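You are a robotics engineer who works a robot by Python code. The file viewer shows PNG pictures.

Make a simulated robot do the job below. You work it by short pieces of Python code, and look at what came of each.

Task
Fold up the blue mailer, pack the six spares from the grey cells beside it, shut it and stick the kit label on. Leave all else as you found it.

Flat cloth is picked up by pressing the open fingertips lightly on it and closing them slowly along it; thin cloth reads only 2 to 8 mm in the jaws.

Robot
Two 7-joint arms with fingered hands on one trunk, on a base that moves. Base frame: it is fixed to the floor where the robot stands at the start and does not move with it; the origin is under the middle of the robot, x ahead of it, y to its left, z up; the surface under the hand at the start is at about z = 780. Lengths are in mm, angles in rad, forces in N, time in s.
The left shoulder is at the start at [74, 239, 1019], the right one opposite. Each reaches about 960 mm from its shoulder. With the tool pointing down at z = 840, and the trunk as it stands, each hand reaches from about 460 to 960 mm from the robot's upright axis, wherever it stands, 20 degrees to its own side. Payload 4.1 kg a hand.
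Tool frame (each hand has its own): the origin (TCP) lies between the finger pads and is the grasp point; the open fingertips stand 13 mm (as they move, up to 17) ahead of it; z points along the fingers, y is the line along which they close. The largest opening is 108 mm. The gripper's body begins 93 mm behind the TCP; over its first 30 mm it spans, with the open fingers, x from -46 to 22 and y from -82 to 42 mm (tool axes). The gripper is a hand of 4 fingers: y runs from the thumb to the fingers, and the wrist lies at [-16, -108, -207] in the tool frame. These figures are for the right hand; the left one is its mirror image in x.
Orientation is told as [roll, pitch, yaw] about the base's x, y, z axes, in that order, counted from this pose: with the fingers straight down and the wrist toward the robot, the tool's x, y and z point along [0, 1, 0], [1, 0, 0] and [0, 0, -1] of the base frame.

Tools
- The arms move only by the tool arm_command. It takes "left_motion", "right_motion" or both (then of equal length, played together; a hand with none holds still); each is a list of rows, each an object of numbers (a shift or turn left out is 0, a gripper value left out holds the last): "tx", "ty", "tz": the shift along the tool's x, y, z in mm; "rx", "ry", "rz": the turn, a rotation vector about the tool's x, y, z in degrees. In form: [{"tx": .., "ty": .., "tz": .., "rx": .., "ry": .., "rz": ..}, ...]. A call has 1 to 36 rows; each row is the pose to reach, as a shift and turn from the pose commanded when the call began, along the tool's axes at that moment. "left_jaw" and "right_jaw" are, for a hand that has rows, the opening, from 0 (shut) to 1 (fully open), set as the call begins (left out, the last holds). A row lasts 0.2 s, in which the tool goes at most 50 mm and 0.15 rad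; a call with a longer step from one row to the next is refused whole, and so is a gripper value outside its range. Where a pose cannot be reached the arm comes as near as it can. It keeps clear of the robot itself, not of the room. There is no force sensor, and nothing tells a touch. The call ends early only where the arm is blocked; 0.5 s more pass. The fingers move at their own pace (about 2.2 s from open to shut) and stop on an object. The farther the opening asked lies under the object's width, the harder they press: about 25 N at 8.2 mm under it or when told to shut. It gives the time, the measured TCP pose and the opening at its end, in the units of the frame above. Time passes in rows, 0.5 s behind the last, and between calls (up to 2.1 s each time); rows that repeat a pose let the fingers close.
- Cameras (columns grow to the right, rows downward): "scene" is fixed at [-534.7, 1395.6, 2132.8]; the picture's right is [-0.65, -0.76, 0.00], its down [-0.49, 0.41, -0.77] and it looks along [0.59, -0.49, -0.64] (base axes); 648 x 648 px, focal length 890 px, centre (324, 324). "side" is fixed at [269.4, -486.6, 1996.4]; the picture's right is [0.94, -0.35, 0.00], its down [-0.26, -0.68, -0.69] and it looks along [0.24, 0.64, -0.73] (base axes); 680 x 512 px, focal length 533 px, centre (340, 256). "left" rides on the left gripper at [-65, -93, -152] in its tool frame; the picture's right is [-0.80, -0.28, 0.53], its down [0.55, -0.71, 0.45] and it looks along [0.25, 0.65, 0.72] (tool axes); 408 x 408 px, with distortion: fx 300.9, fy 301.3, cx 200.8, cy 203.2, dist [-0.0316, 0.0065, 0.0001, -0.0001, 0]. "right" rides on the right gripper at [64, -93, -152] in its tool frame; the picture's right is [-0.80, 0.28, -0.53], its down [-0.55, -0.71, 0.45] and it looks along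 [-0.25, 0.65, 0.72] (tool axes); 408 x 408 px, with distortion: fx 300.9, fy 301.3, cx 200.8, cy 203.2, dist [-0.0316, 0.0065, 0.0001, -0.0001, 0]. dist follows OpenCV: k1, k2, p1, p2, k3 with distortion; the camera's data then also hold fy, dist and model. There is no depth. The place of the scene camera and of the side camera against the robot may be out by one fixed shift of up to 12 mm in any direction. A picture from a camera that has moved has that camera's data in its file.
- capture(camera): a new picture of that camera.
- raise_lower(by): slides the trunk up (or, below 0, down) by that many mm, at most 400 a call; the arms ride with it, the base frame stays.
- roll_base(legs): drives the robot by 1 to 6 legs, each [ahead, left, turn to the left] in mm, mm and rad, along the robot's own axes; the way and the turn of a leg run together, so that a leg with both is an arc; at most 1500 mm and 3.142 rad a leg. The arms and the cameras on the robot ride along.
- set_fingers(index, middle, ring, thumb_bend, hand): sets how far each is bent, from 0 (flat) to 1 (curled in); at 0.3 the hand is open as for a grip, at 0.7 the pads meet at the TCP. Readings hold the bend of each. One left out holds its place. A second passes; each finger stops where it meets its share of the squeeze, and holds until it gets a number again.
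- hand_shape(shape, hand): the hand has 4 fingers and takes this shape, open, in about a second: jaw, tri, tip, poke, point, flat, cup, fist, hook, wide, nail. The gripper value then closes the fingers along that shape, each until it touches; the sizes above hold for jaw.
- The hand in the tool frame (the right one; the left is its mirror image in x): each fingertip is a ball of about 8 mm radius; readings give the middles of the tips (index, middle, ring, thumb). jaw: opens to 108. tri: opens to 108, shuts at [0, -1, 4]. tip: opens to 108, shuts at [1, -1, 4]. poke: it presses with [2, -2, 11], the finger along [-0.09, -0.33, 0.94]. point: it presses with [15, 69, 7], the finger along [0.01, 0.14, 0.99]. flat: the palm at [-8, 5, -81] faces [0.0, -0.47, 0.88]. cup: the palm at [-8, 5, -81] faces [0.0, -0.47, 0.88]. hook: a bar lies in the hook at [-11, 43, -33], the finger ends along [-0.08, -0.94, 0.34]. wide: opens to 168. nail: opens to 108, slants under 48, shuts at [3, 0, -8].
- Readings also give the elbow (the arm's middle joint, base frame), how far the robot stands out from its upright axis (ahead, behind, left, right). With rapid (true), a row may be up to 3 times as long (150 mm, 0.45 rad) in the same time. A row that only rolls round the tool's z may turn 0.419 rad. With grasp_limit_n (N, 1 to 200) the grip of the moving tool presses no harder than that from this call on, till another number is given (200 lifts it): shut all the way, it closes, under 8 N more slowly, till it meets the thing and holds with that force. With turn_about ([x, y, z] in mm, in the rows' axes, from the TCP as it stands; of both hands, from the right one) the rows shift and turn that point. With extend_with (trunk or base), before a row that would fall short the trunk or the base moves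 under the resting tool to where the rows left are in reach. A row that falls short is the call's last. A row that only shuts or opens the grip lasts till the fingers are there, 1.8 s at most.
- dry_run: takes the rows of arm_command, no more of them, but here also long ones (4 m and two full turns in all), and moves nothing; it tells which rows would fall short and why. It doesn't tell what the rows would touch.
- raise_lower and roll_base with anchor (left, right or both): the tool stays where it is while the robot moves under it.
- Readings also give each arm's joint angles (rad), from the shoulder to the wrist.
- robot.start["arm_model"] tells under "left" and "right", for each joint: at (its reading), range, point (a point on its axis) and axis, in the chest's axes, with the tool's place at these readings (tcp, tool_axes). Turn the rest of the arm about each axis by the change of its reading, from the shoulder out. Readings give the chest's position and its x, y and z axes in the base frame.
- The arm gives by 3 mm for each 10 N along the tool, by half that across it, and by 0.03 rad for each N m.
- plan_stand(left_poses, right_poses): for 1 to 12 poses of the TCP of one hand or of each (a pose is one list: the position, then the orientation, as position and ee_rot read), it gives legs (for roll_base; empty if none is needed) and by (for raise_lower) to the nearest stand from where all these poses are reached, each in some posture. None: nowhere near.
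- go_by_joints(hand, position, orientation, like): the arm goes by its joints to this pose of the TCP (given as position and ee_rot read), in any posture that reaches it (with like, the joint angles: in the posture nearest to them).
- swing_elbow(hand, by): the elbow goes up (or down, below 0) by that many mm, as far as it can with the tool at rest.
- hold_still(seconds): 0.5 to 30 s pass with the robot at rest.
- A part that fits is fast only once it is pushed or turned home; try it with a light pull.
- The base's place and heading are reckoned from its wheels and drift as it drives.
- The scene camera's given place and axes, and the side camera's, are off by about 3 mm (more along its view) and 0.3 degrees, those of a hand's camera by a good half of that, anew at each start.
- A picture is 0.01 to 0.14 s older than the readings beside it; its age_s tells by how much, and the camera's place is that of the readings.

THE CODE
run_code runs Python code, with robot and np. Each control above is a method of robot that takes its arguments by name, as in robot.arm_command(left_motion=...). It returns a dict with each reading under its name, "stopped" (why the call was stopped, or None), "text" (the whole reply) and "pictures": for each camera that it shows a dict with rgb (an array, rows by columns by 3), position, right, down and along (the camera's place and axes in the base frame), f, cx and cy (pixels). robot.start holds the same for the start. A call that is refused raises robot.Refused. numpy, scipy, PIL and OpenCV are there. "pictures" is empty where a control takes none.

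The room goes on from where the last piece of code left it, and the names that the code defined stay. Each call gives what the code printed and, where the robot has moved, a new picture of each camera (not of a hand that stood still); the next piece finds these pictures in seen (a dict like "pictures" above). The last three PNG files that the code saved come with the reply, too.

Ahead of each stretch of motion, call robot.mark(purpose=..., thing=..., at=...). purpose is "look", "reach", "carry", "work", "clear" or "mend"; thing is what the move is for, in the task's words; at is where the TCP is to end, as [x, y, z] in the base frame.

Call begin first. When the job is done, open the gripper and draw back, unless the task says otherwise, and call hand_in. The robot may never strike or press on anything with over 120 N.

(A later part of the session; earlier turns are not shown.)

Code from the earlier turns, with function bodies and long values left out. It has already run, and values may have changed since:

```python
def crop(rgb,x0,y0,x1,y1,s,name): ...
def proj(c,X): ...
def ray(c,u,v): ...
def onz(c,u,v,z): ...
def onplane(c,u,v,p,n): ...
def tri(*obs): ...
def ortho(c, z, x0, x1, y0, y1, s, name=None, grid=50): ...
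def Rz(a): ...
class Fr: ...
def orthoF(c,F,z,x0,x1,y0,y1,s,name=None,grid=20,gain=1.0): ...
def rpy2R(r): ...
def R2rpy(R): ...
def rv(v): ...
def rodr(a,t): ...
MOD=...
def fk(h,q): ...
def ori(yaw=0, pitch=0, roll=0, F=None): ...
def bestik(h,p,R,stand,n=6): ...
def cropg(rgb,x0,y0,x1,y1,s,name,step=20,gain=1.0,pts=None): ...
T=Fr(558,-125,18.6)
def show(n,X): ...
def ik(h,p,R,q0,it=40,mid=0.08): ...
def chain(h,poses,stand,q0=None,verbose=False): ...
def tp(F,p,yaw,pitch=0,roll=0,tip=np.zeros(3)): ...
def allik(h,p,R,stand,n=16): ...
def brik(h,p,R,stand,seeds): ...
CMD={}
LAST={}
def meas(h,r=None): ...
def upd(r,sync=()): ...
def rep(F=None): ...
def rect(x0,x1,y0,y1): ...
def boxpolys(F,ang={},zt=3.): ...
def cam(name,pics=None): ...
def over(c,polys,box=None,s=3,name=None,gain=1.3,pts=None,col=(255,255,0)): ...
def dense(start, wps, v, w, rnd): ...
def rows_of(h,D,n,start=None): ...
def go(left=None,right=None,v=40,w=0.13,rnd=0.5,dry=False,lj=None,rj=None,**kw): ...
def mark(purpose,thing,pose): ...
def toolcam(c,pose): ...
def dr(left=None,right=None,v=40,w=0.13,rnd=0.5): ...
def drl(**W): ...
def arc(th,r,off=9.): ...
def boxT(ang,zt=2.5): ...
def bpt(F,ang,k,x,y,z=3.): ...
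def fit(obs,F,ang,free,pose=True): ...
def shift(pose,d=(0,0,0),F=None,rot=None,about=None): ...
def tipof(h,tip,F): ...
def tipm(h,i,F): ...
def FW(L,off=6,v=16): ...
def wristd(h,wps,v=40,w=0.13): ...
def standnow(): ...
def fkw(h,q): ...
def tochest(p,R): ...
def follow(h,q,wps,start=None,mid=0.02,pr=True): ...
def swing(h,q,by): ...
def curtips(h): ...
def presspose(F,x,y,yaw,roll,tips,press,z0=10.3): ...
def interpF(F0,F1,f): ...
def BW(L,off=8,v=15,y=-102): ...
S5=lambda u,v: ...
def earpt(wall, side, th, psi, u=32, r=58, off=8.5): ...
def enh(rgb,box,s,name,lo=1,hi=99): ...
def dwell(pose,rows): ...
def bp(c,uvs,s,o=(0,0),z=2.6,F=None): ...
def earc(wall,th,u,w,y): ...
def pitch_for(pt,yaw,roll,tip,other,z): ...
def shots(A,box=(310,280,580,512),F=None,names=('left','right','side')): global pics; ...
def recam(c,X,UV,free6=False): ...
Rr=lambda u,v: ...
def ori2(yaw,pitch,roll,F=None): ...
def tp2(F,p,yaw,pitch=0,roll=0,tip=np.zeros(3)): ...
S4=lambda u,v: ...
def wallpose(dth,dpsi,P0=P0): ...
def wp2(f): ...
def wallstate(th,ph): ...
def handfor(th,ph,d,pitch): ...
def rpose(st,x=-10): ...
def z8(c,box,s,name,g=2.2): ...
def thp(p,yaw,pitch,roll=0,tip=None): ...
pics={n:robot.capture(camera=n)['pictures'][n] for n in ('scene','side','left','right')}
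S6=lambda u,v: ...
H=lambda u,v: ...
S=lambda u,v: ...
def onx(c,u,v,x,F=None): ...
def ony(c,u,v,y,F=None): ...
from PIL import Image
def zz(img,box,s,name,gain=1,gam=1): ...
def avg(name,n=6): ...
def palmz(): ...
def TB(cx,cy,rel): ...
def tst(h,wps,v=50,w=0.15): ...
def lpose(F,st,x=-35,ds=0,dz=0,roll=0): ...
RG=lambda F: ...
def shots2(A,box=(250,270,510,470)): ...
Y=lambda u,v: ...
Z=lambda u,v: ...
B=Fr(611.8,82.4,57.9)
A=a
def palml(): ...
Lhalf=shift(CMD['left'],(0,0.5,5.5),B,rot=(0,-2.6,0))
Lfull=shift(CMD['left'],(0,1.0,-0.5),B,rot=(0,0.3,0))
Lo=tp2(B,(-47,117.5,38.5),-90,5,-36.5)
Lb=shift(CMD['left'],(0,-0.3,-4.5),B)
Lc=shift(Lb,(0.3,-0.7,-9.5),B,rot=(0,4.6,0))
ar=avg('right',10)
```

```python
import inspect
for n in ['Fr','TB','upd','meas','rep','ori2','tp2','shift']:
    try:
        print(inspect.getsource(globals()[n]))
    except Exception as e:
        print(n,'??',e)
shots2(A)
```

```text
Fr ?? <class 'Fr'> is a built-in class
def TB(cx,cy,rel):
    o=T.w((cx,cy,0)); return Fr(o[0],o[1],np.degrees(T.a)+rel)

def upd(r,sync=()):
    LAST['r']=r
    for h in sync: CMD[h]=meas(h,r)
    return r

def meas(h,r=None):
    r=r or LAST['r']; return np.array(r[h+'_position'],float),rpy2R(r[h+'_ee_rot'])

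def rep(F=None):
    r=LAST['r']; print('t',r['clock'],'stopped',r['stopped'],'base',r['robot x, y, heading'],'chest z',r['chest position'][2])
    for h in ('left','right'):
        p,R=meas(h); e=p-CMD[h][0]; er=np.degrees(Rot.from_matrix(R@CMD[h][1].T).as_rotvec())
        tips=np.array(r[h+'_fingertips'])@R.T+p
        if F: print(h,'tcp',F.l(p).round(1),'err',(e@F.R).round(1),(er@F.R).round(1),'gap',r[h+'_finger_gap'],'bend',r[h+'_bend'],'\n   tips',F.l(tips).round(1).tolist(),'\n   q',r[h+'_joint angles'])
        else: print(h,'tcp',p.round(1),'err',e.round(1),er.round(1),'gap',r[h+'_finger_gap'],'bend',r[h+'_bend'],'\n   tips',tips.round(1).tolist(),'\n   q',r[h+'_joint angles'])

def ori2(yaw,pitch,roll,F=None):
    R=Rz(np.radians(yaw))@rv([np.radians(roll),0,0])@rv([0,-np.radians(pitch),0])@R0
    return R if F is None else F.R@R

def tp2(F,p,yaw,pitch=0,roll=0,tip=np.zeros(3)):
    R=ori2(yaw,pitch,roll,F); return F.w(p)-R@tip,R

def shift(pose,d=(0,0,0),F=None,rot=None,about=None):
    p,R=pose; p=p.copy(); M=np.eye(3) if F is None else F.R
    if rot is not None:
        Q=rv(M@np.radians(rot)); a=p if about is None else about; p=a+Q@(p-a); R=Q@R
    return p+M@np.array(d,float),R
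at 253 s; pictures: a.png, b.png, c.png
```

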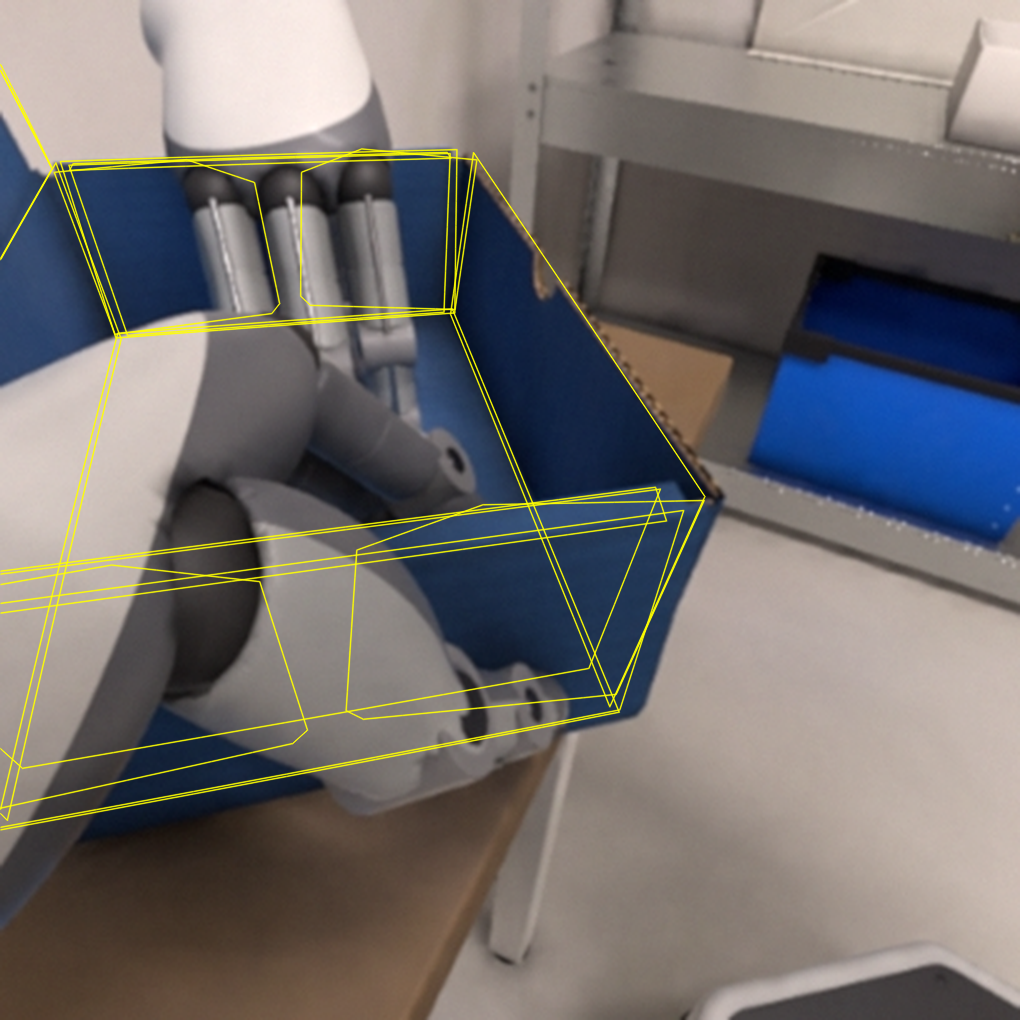

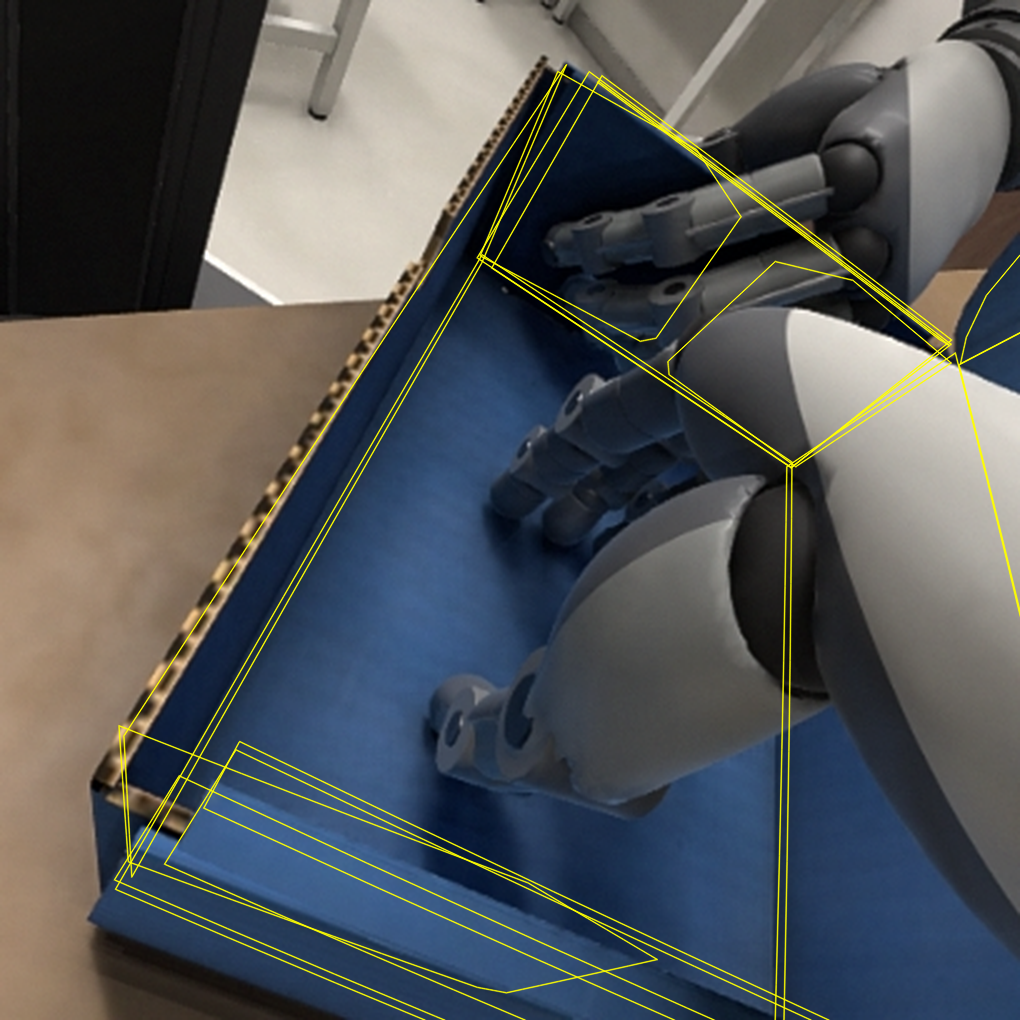

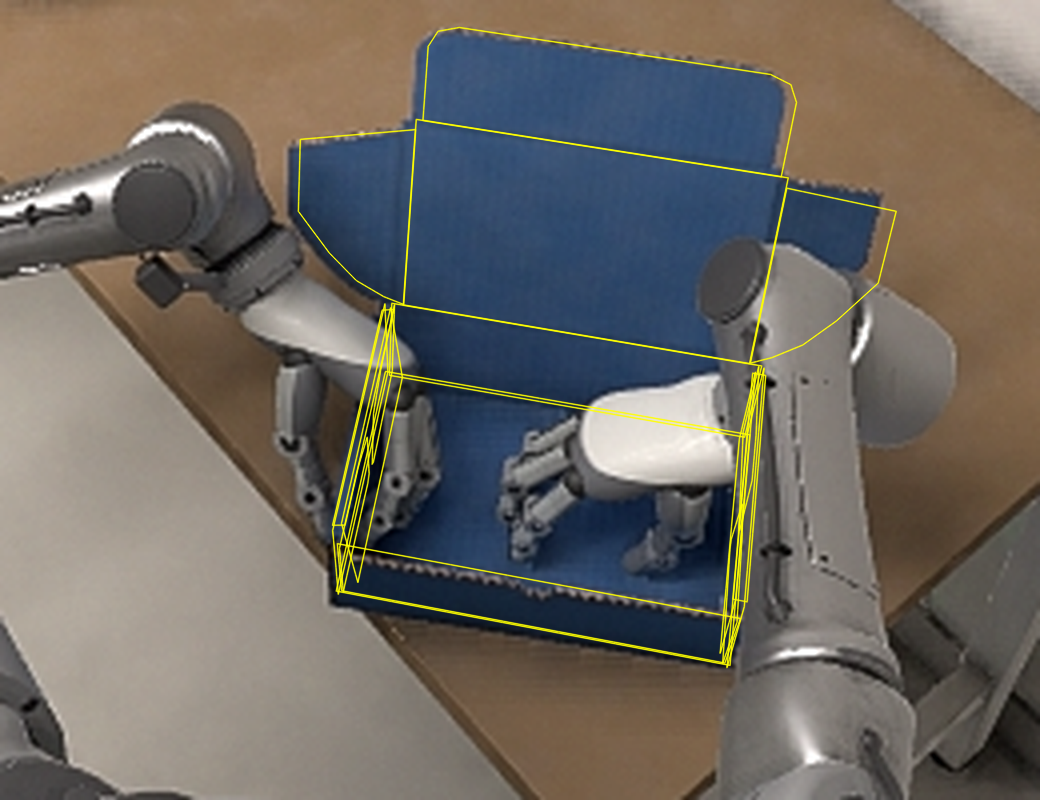

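```python
rep(B)
im0=avg('right',8); zz(im0,(175,10,325,170),6,'a.png',gain=2.5,gam=0.8); zz(im0,(185,95,255,150),14,'b.png',gain=4,gam=0.8)
over(cam('scene',pics),None,None,1.6,'c.png')
```

```text
t 253.2 stopped None base [115.5, -34.8, 0.173] chest z 1313.4
left tcp [-47.4 117.3  32.4] err [-0.7  0.8  7.9] [-0.4 -2.8 -0.3] gap 11.5 bend [0.69, 0.65, 0.68, 0.68] 
   tips [[-55.8, 105.2, 36.4], [-40.3, 101.5, 25.1], [-24.6, 105.7, 16.3], [-50.8, 127.8, 29.8]] 
   q [-0.113, 0.323, -0.349, 2.051, 1.023, -1.22, -0.082]
right tcp [-28.6 -46.1  16.1] err [-0.8 -0.   6.6] [ 0.2 -0.2 -0.1] gap 54.0 bend [0.34, 0.31, 0.33, 0.42] 
   tips [[-36.3, 11.0, 14.0], [-18.3, 13.6, 12.8], [-1.3, 11.8, 14.8], [-29.6, -58.4, 13.8]] 
   q [0.84, 0.335, -1.021, 1.292, 1.56, -1.485, -1.45]
at 253 s; pictures: a.png, b.png, c.png
```

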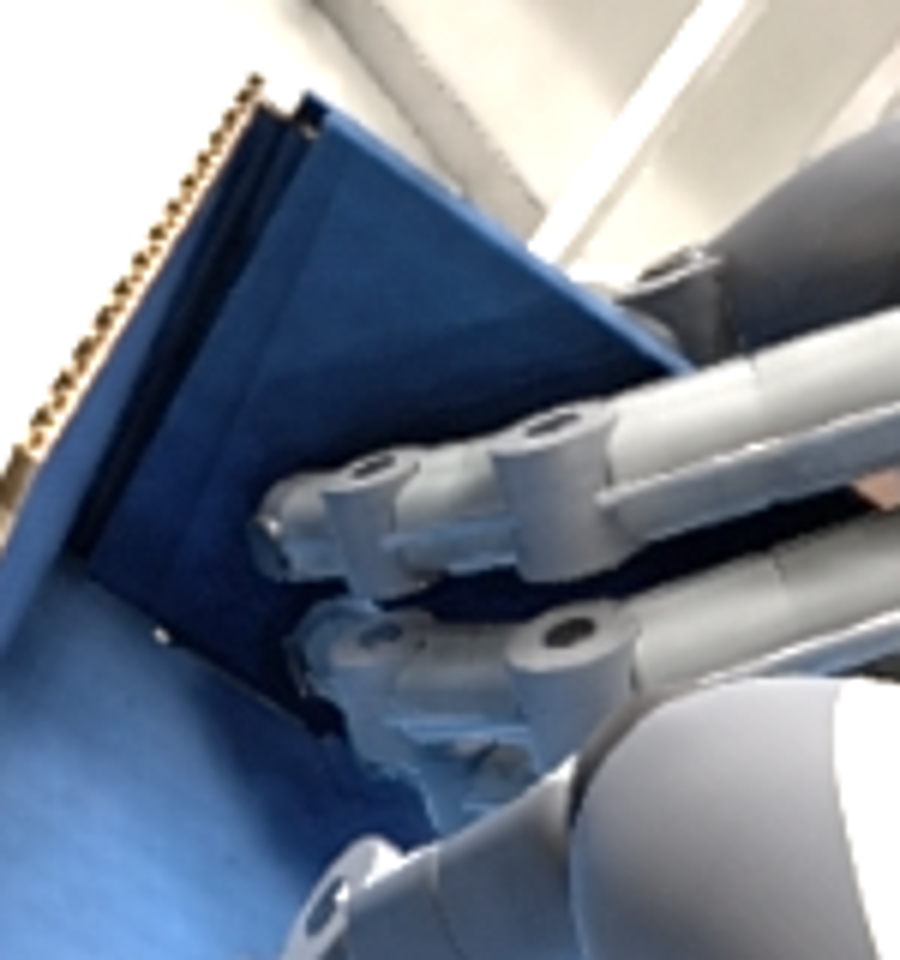

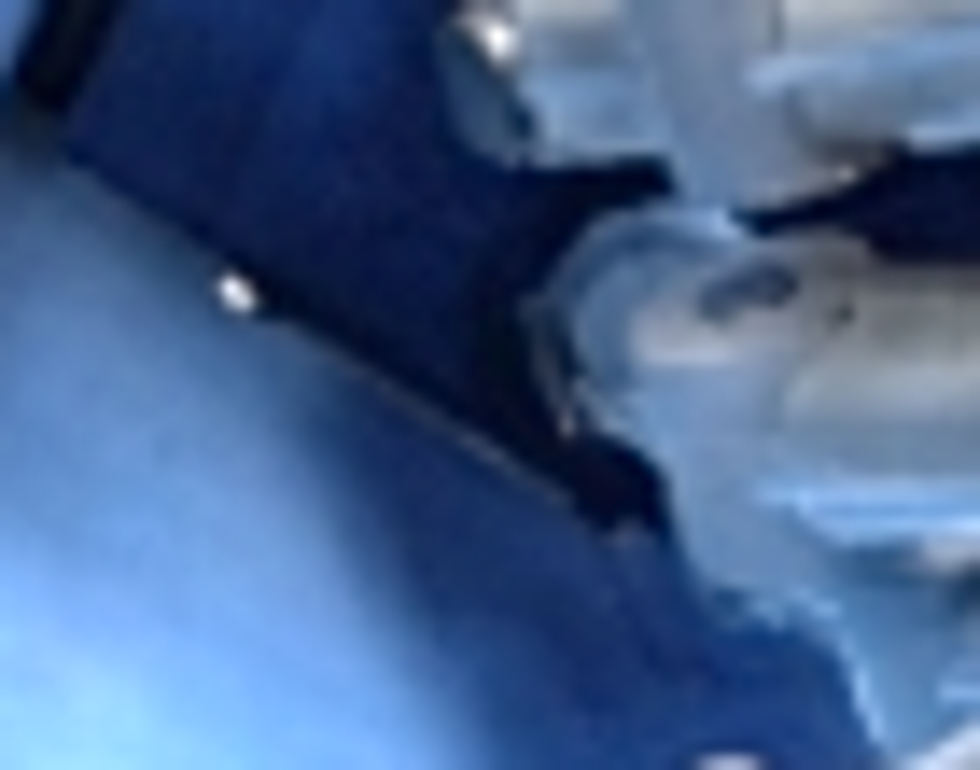

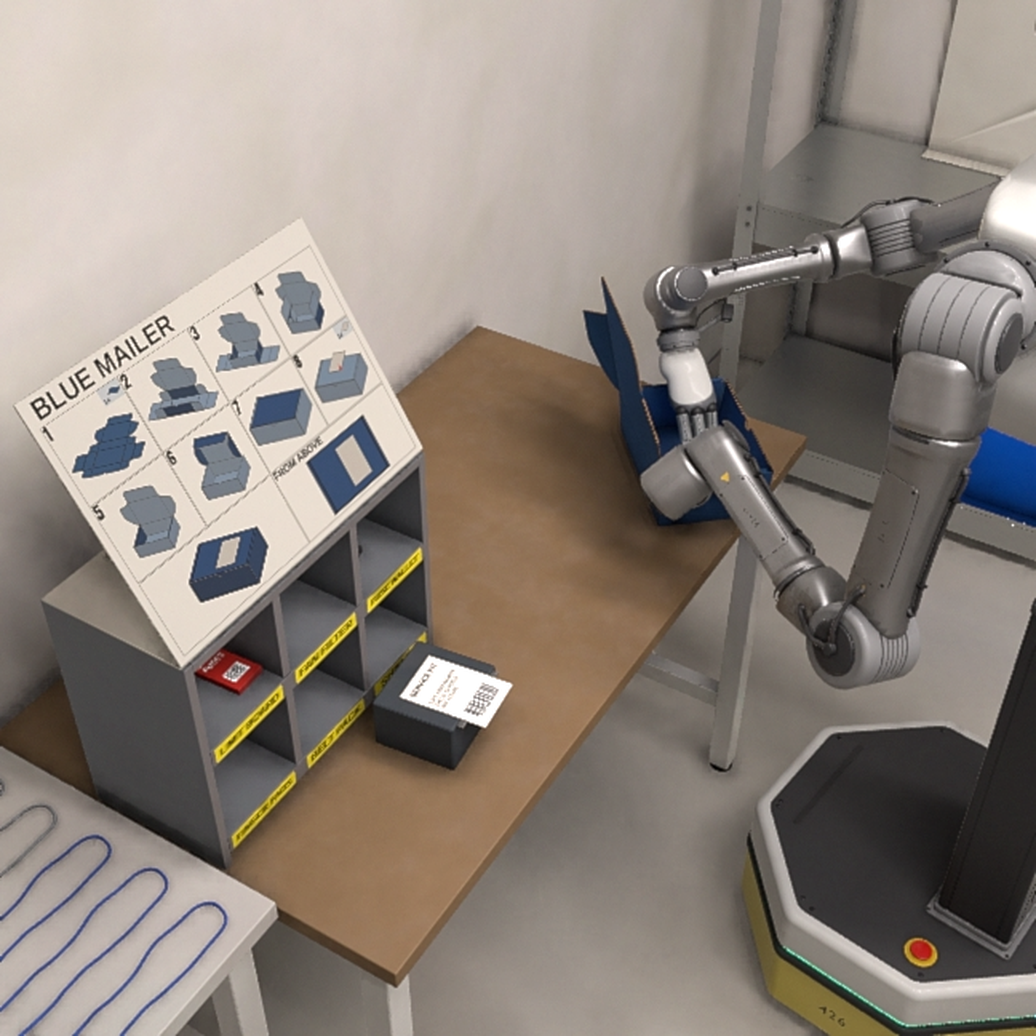

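```python
pm,Rm=meas('left')
P=shift((pm,Rm),(-1,0,7),B,rot=(0,-2,0))
mark('work','blue mailer: ease off the left wall to check that it holds',P)
r=go(left=[(P[0],P[1],5),dwell(P,2)],lj=0.22,grasp_limit_n=200,rnd=0)
rep(B)
im1=avg('right',8); zz(im1,(175,10,325,170),6,'a.png',gain=2.5,gam=0.8); zz(im1,(185,95,255,150),14,'b.png',gain=4,gam=0.8)
zz(avg('side',6),(300,320,480,460),6,'c.png',gain=1.6,gam=0.85)
```

```text
t 254.8 stopped None base [115.6, -34.8, 0.173] chest z 1313.2
left tcp [-48.4 116.9  38.5] err [-0.  -0.4 -0.9] [ 0.1 -0.2  0.1] gap 23.2 bend [0.62, 0.61, 0.61, 0.62] 
   tips [[-56.6, 96.6, 42.1], [-42.1, 97.0, 30.7], [-25.0, 96.9, 23.0], [-50.2, 136.5, 34.2]] 
   q [-0.127, 0.325, -0.363, 2.098, 0.969, -1.227, -0.063]
right tcp [-27.6 -46.3  16.1] err [ 0.1 -0.2  6.6] [ 0.2  0.  -0.2] gap 53.5 bend [0.34, 0.31, 0.33, 0.68] 
   tips [[-35.3, 10.8, 14.0], [-17.2, 14.6, 12.7], [-0.3, 11.6, 14.7], [-29.6, -57.2, 14.0]] 
   q [0.838, 0.34, -1.021, 1.302, 1.56, -1.487, -1.443]
at 255 s; pictures: scene, left, side, a.png, b.png, c.png
```

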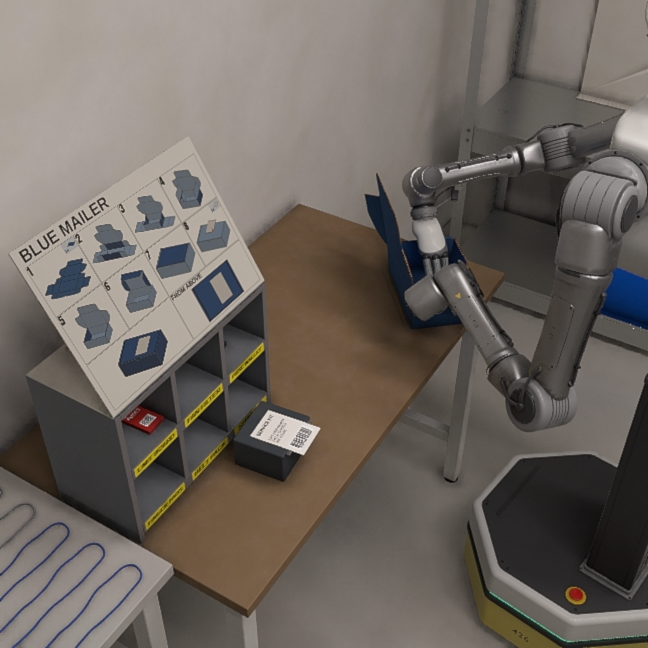

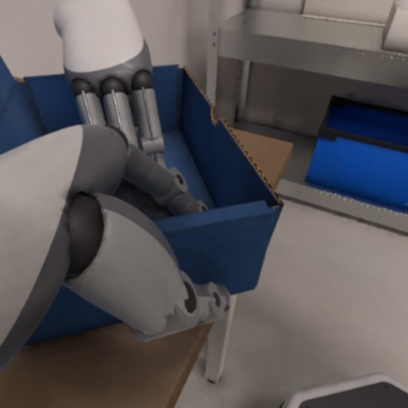

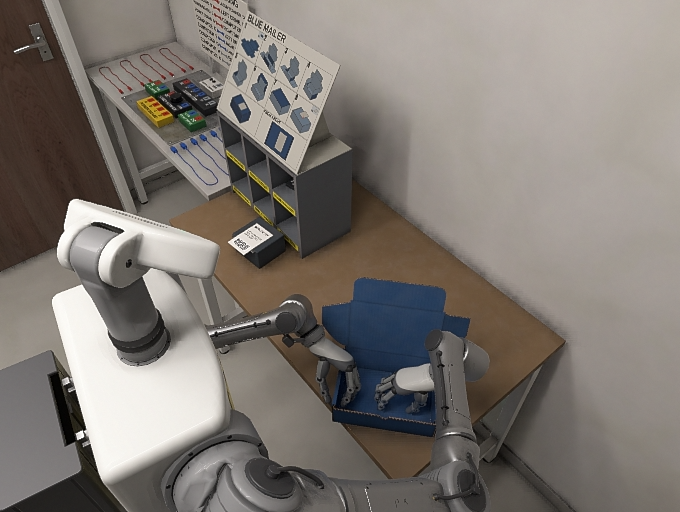

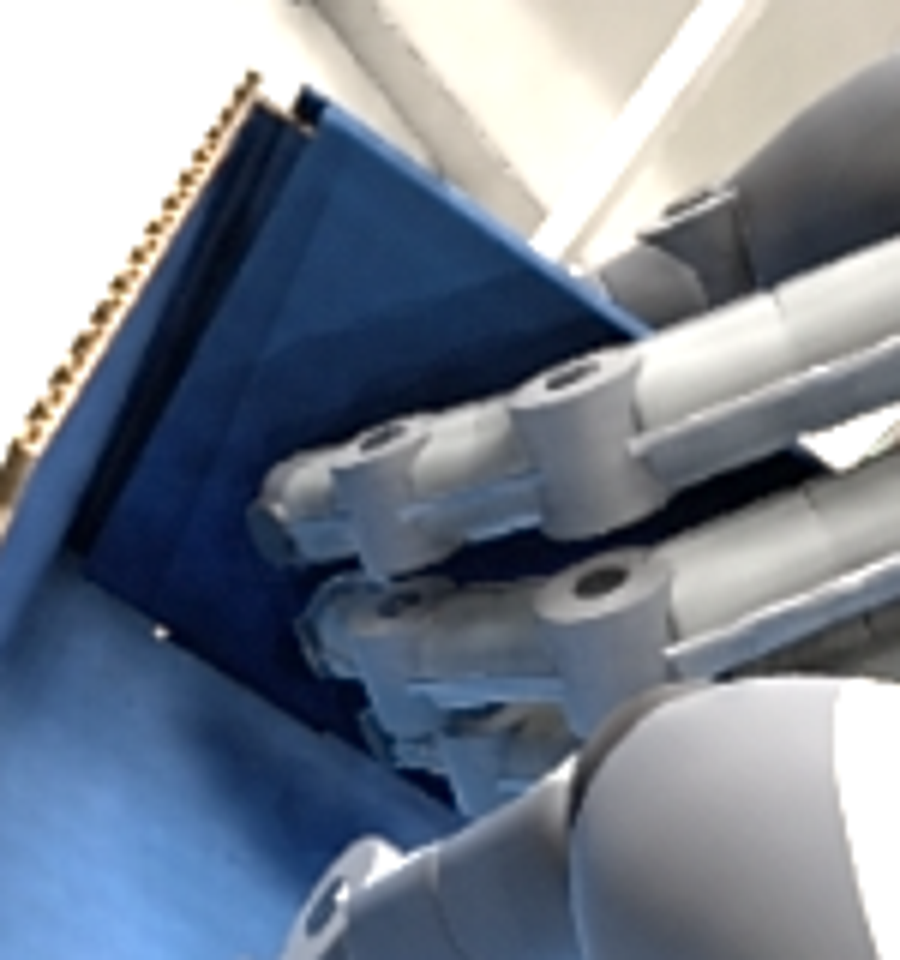

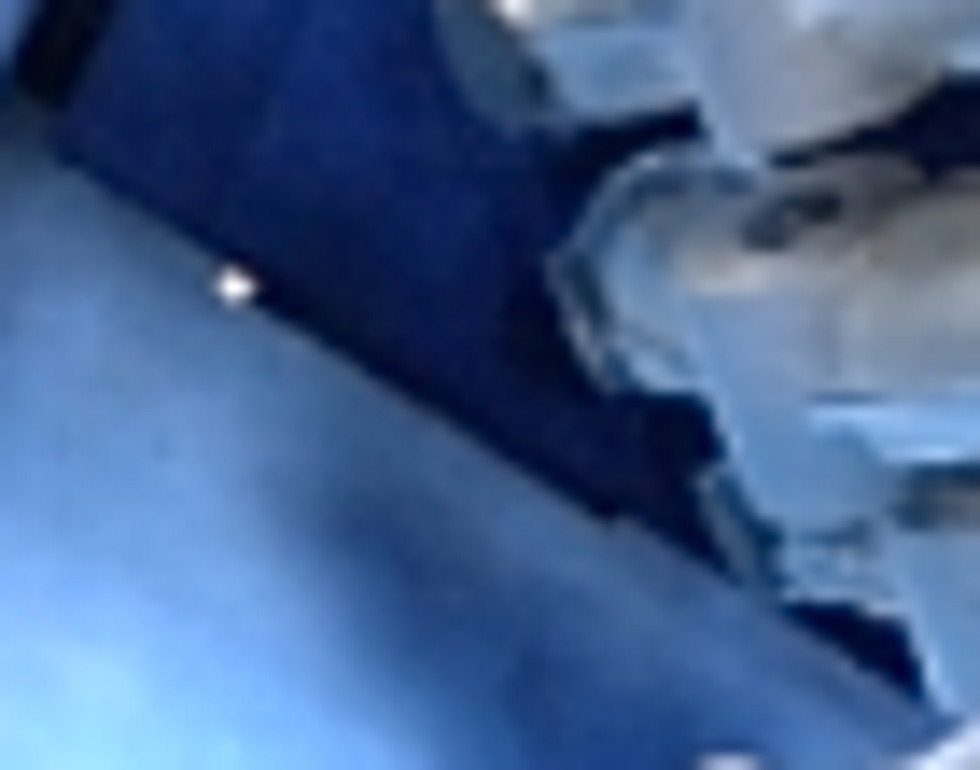

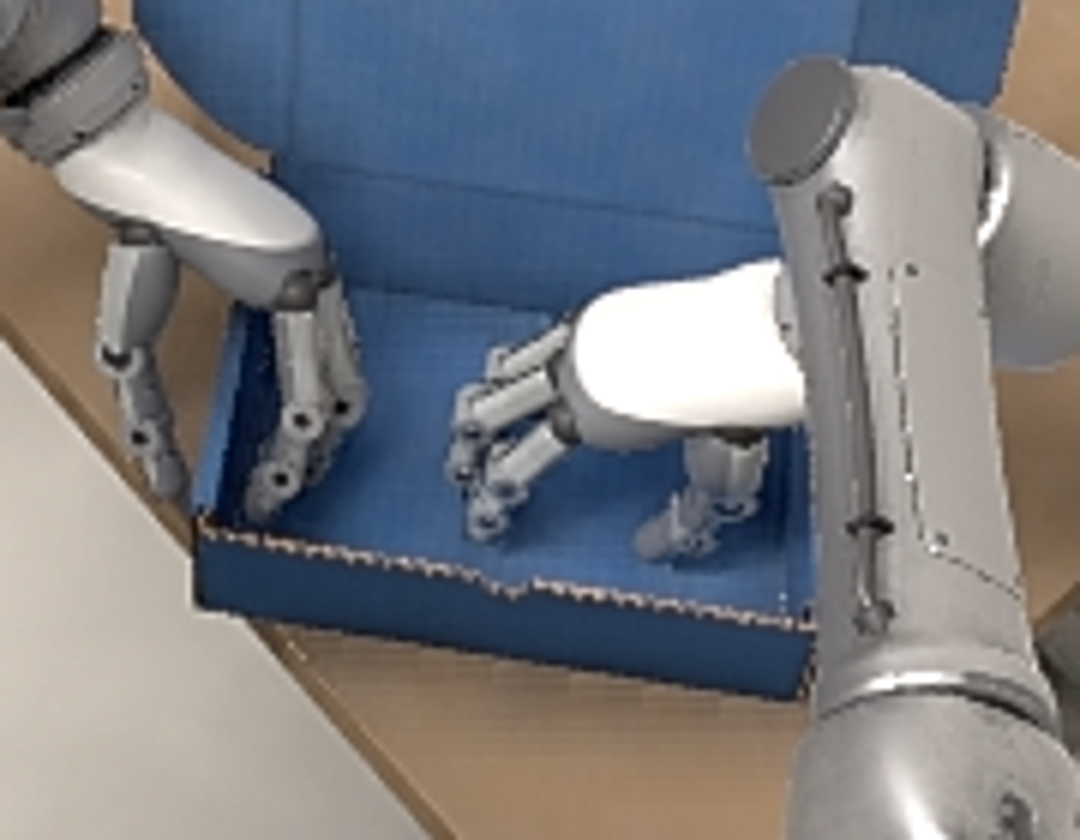

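```python
sc_=avg('scene',16); sd_=avg('side',16)
zz(sc_,(100,290,330,550),4.5,'a.png',gain=1.7,gam=0.8)
zz(sd_,(205,105,365,275),6.5,'b.png',gain=1.7,gam=0.8)
zz(sc_,(0,130,280,430),4,'c.png',gain=1.3,gam=1.0)
```

```text
at 255 s; pictures: a.png, b.png, c.png
```

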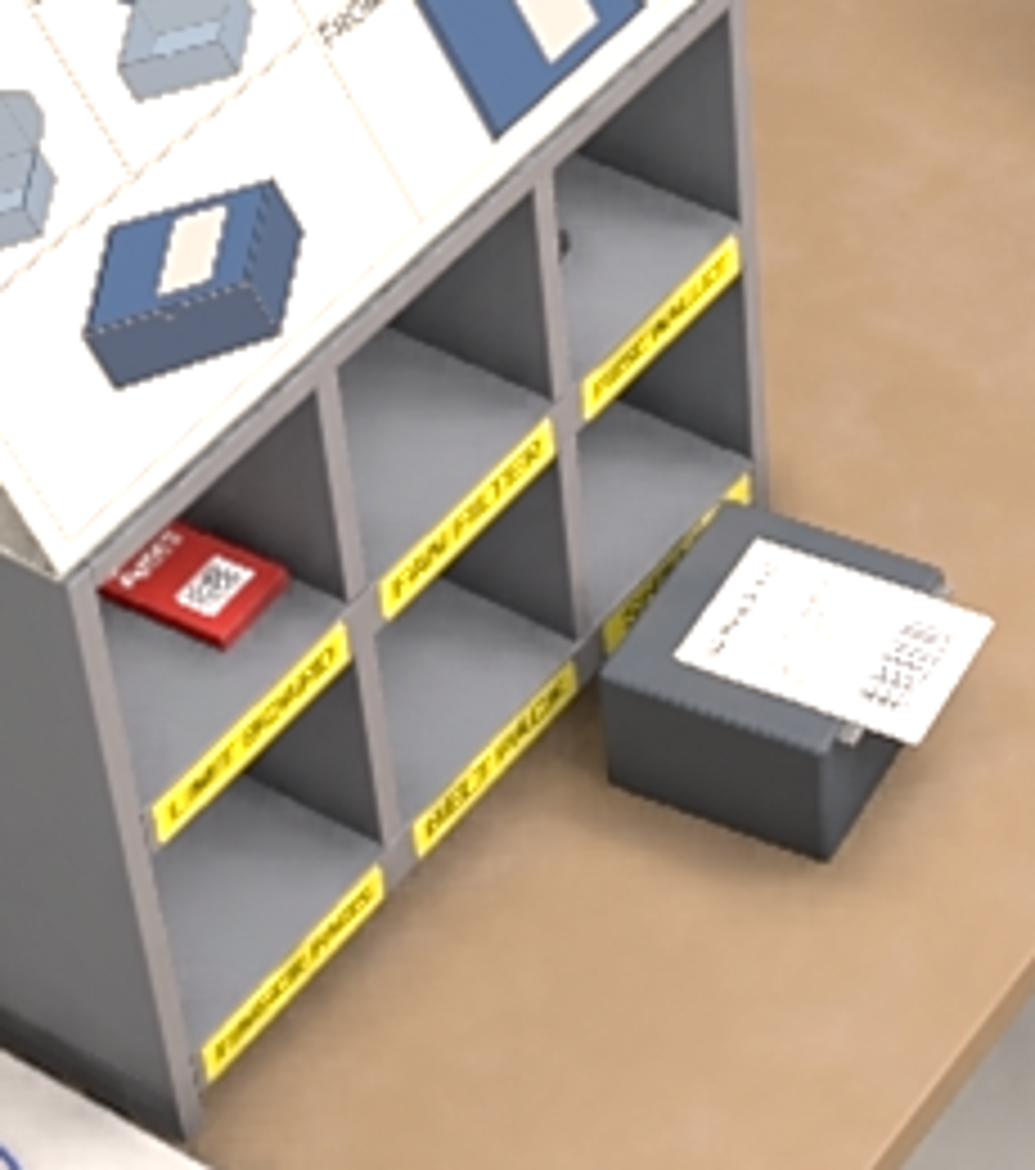

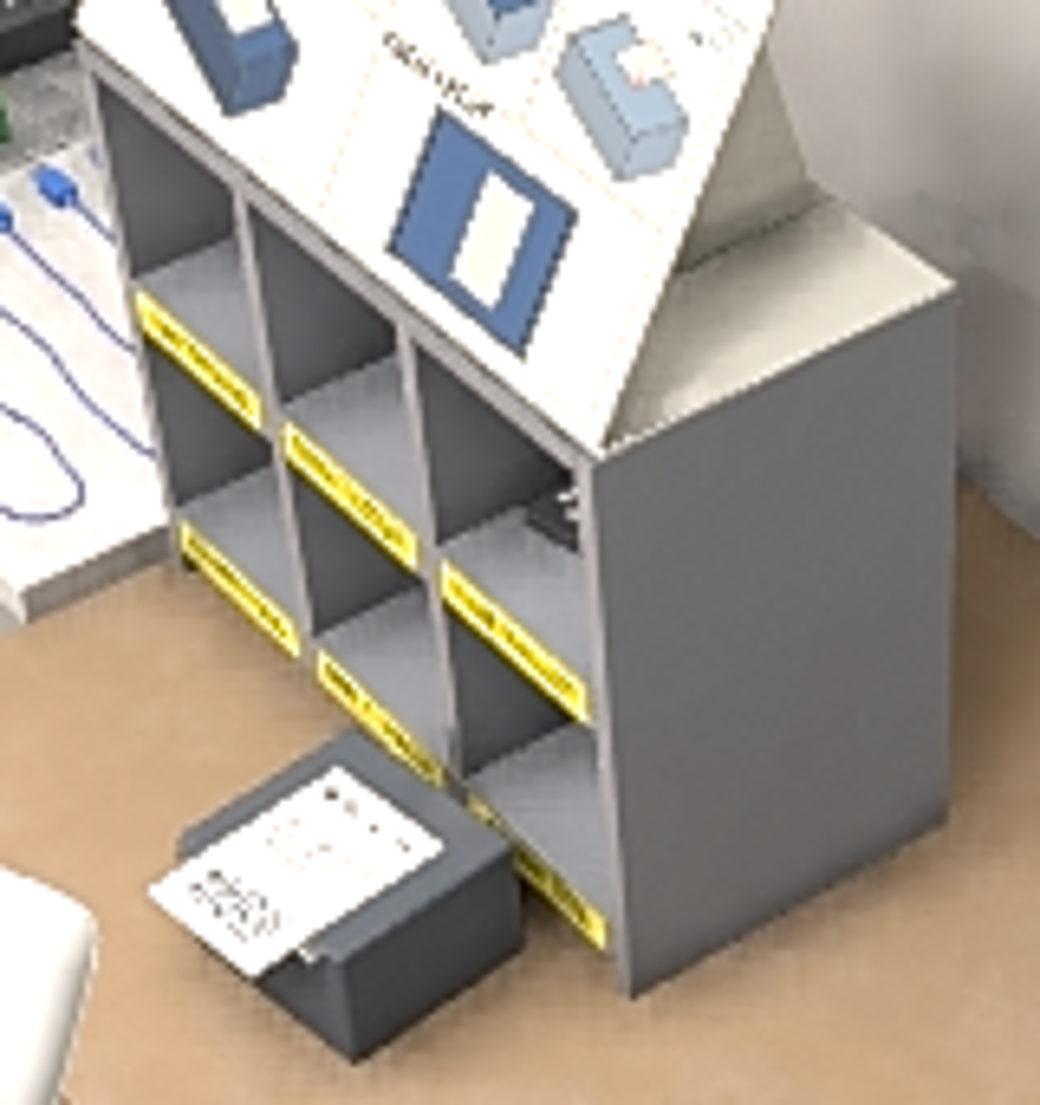

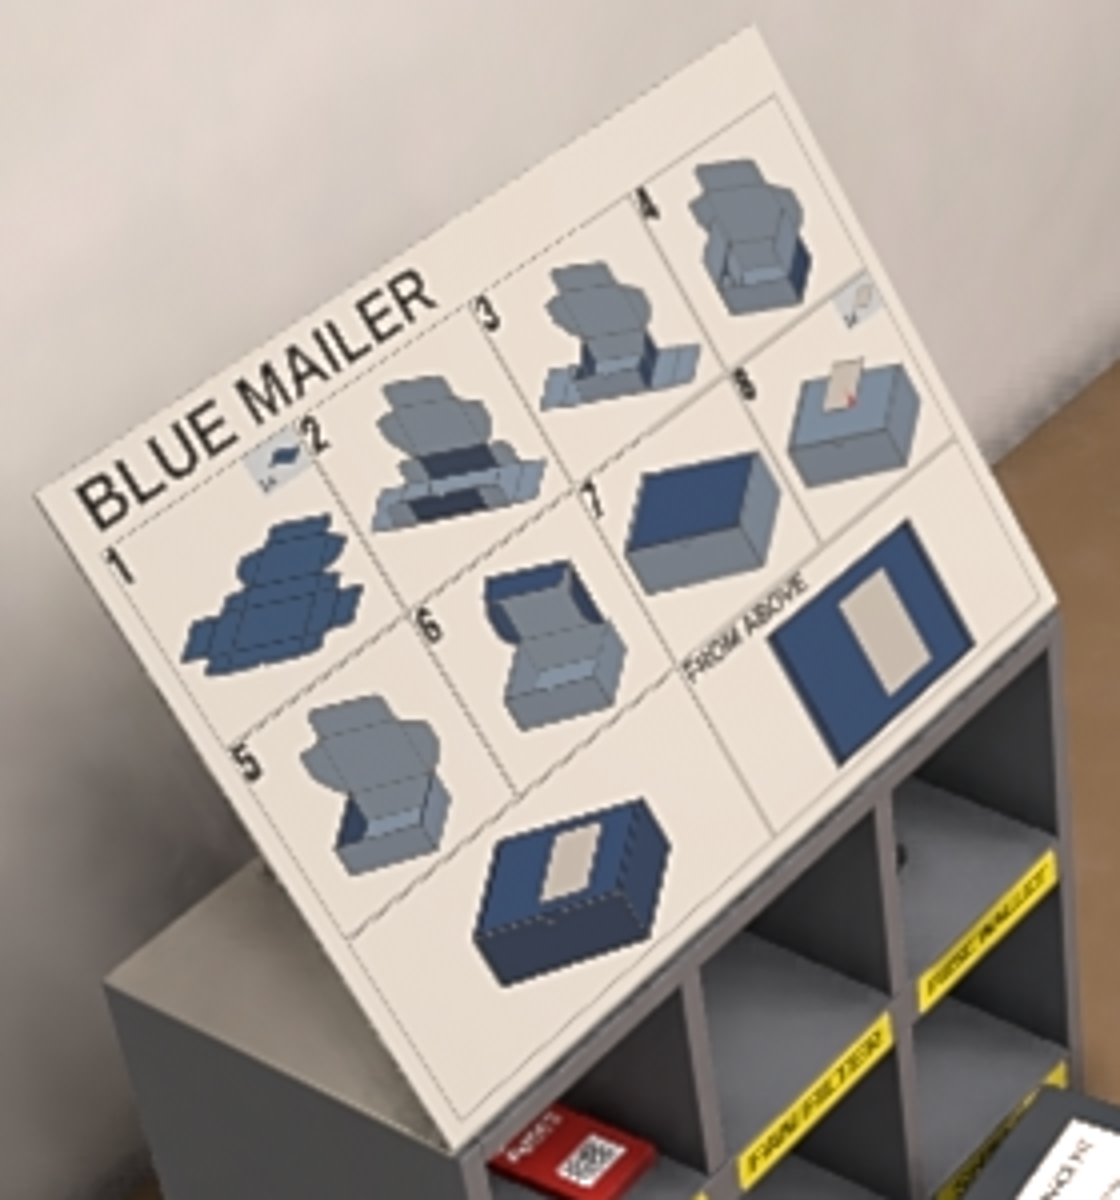

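```python
pics={n:robot.capture(camera=n)['pictures'][n] for n in ('scene','side','left','right')}
zz(sd_,(0,320,200,512),5,'a.png',gain=2.2,gam=0.7)
zz(avg('right',8),(0,0,204,204),5,'b.png',gain=1.6,gam=0.6)
r=LAST['r']; print({k:v for k,v in r.items() if 'out' in k or 'elbow' in k})
print(MOD['left']['rng'],MOD['right']['rng'])
c=cam('side',pics)
for uv in [(50,352),(83,447)]:
    print([ (z,T.l(onz(c,*uv,z))[:2].round()) for z in (600,700,800,900,1000,1100,1200)])
```

```text
{'left_elbow': [105.3, 318.8, 946.2], 'right_elbow': [542.6, -263.7, 1085.4], "left joints allow a turn about the tool's z of": [3.491, -1.396], 'stands out': [691.0, 289.0, 423.0, 378.0]}
[[-1.15192  2.96706]
 [-0.40143  2.56563]
 [-2.56563  2.56563]
 [ 0.03491  2.51327]
 [-2.86234  2.86234]
 [-2.00713  2.00713]
 [-3.00197  3.00197]] [[-1.15192  2.96706]
 [-0.40143  2.56563]
 [-2.56563  2.56563]
 [ 0.03491  2.51327]
 [-2.86234  2.86234]
 [-2.00713  2.00713]
 [-3.00197  3.00197]]
[(600, array([-505., 1017.])), (700, array([-497.,  926.])), (800, array([-489.,  835.])), (900, array([-481.,  744.])), (1000, array([-473.,  652.])), (1100, array([-465.,  561.])), (1200, array([-457.,  470.]))]
[(600, array([-540.,  657.])), (700, array([-530.,  591.])), (800, array([-519.,  526.])), (900, array([-508.,  460.])), (1000, array([-498.,  395.])), (1100, array([-487.,  330.])), (1200, array([-477.,  264.]))]
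at 255 s; pictures: a.png, b.png
```

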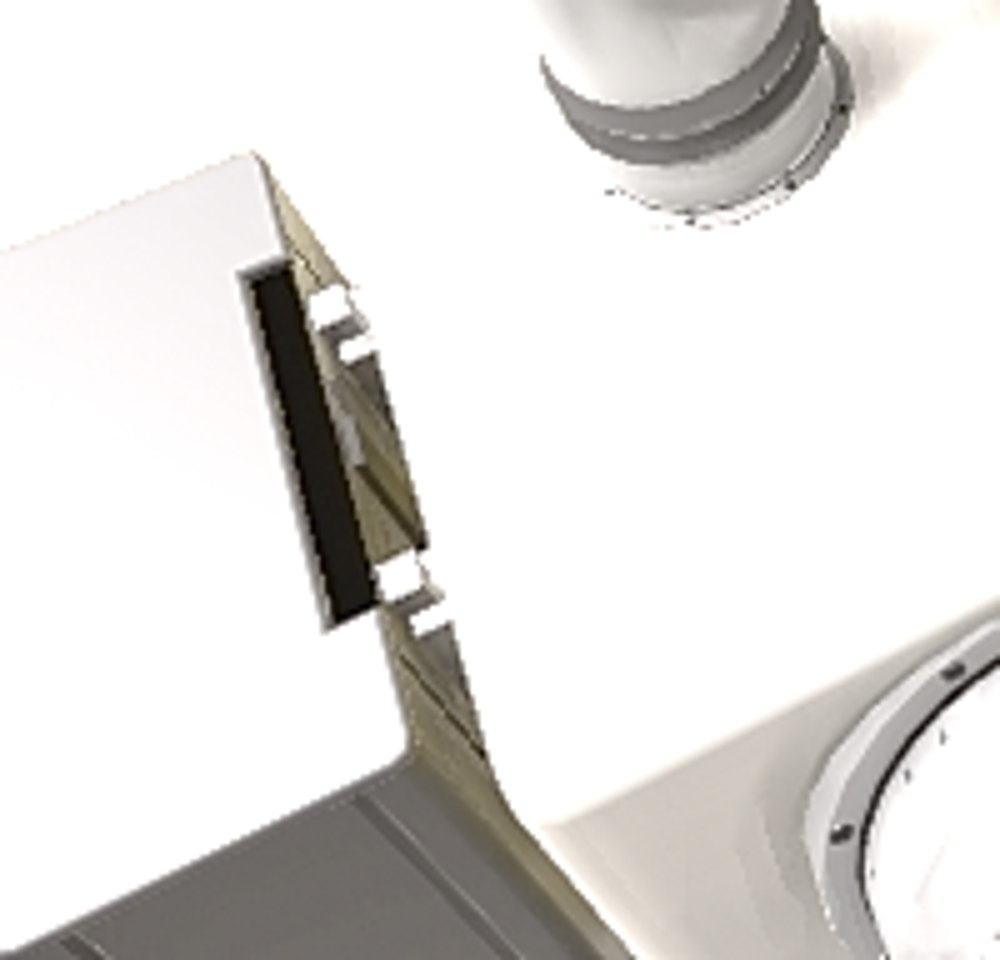

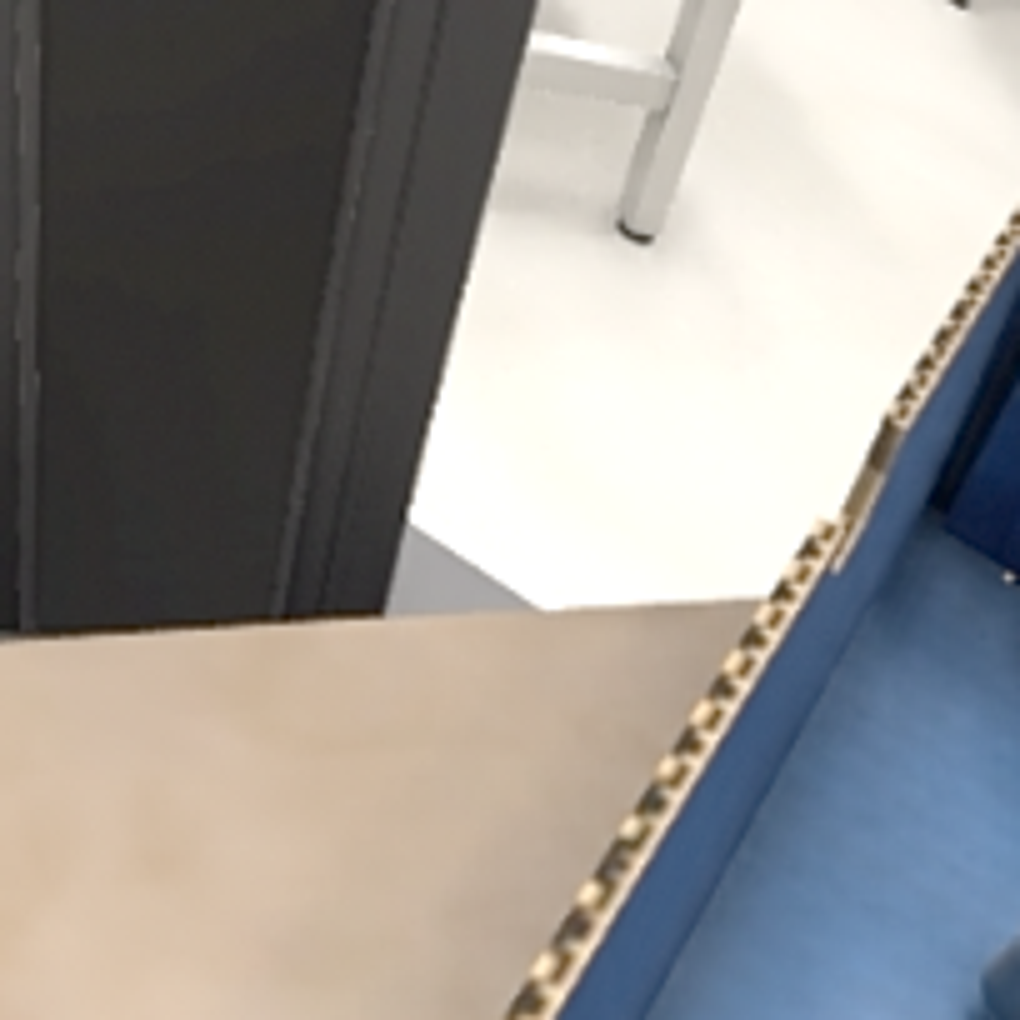

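```python
st_=robot.start['pictures']
Image.fromarray(np.hstack([st_['side']['rgb'],pics['side']['rgb']]).astype(np.uint8)).save('a.png')
Image.fromarray(np.hstack([st_['scene']['rgb'],pics['scene']['rgb']]).astype(np.uint8)).save('b.png')
c=cam('side',pics)
for uv in [(50,352),(83,470)]:
    print([ (z,T.l(onz(c,*uv,z))[:2].round()) for z in (1300,1400,1450,1500)])
# footprint of planned base on the floor
for nm,f in (('scene','c.png'),):
    th_=np.linspace(0,2*np.pi,24); 
    polys={'b':T.w(np.c_[-380+300*np.cos(th_),620+300*np.sin(th_),np.full(24,-780.)]),'n':T.w(np.c_[-390+290*np.cos(th_),227+290*np.sin(th_),np.full(24,-780.)])}
    over(cam(nm,pics),polys,None,1.5,f)
```

```text
[(1300, array([-449.,  379.])), (1400, array([-441.,  287.])), (1450, array([-437.,  242.])), (1500, array([-433.,  196.]))]
[(1300, array([-478.,  168.])), (1400, array([-465.,  107.])), (1450, array([-459.,   77.])), (1500, array([-453.,   46.]))]
at 255 s; pictures: a.png, b.png, c.png
```

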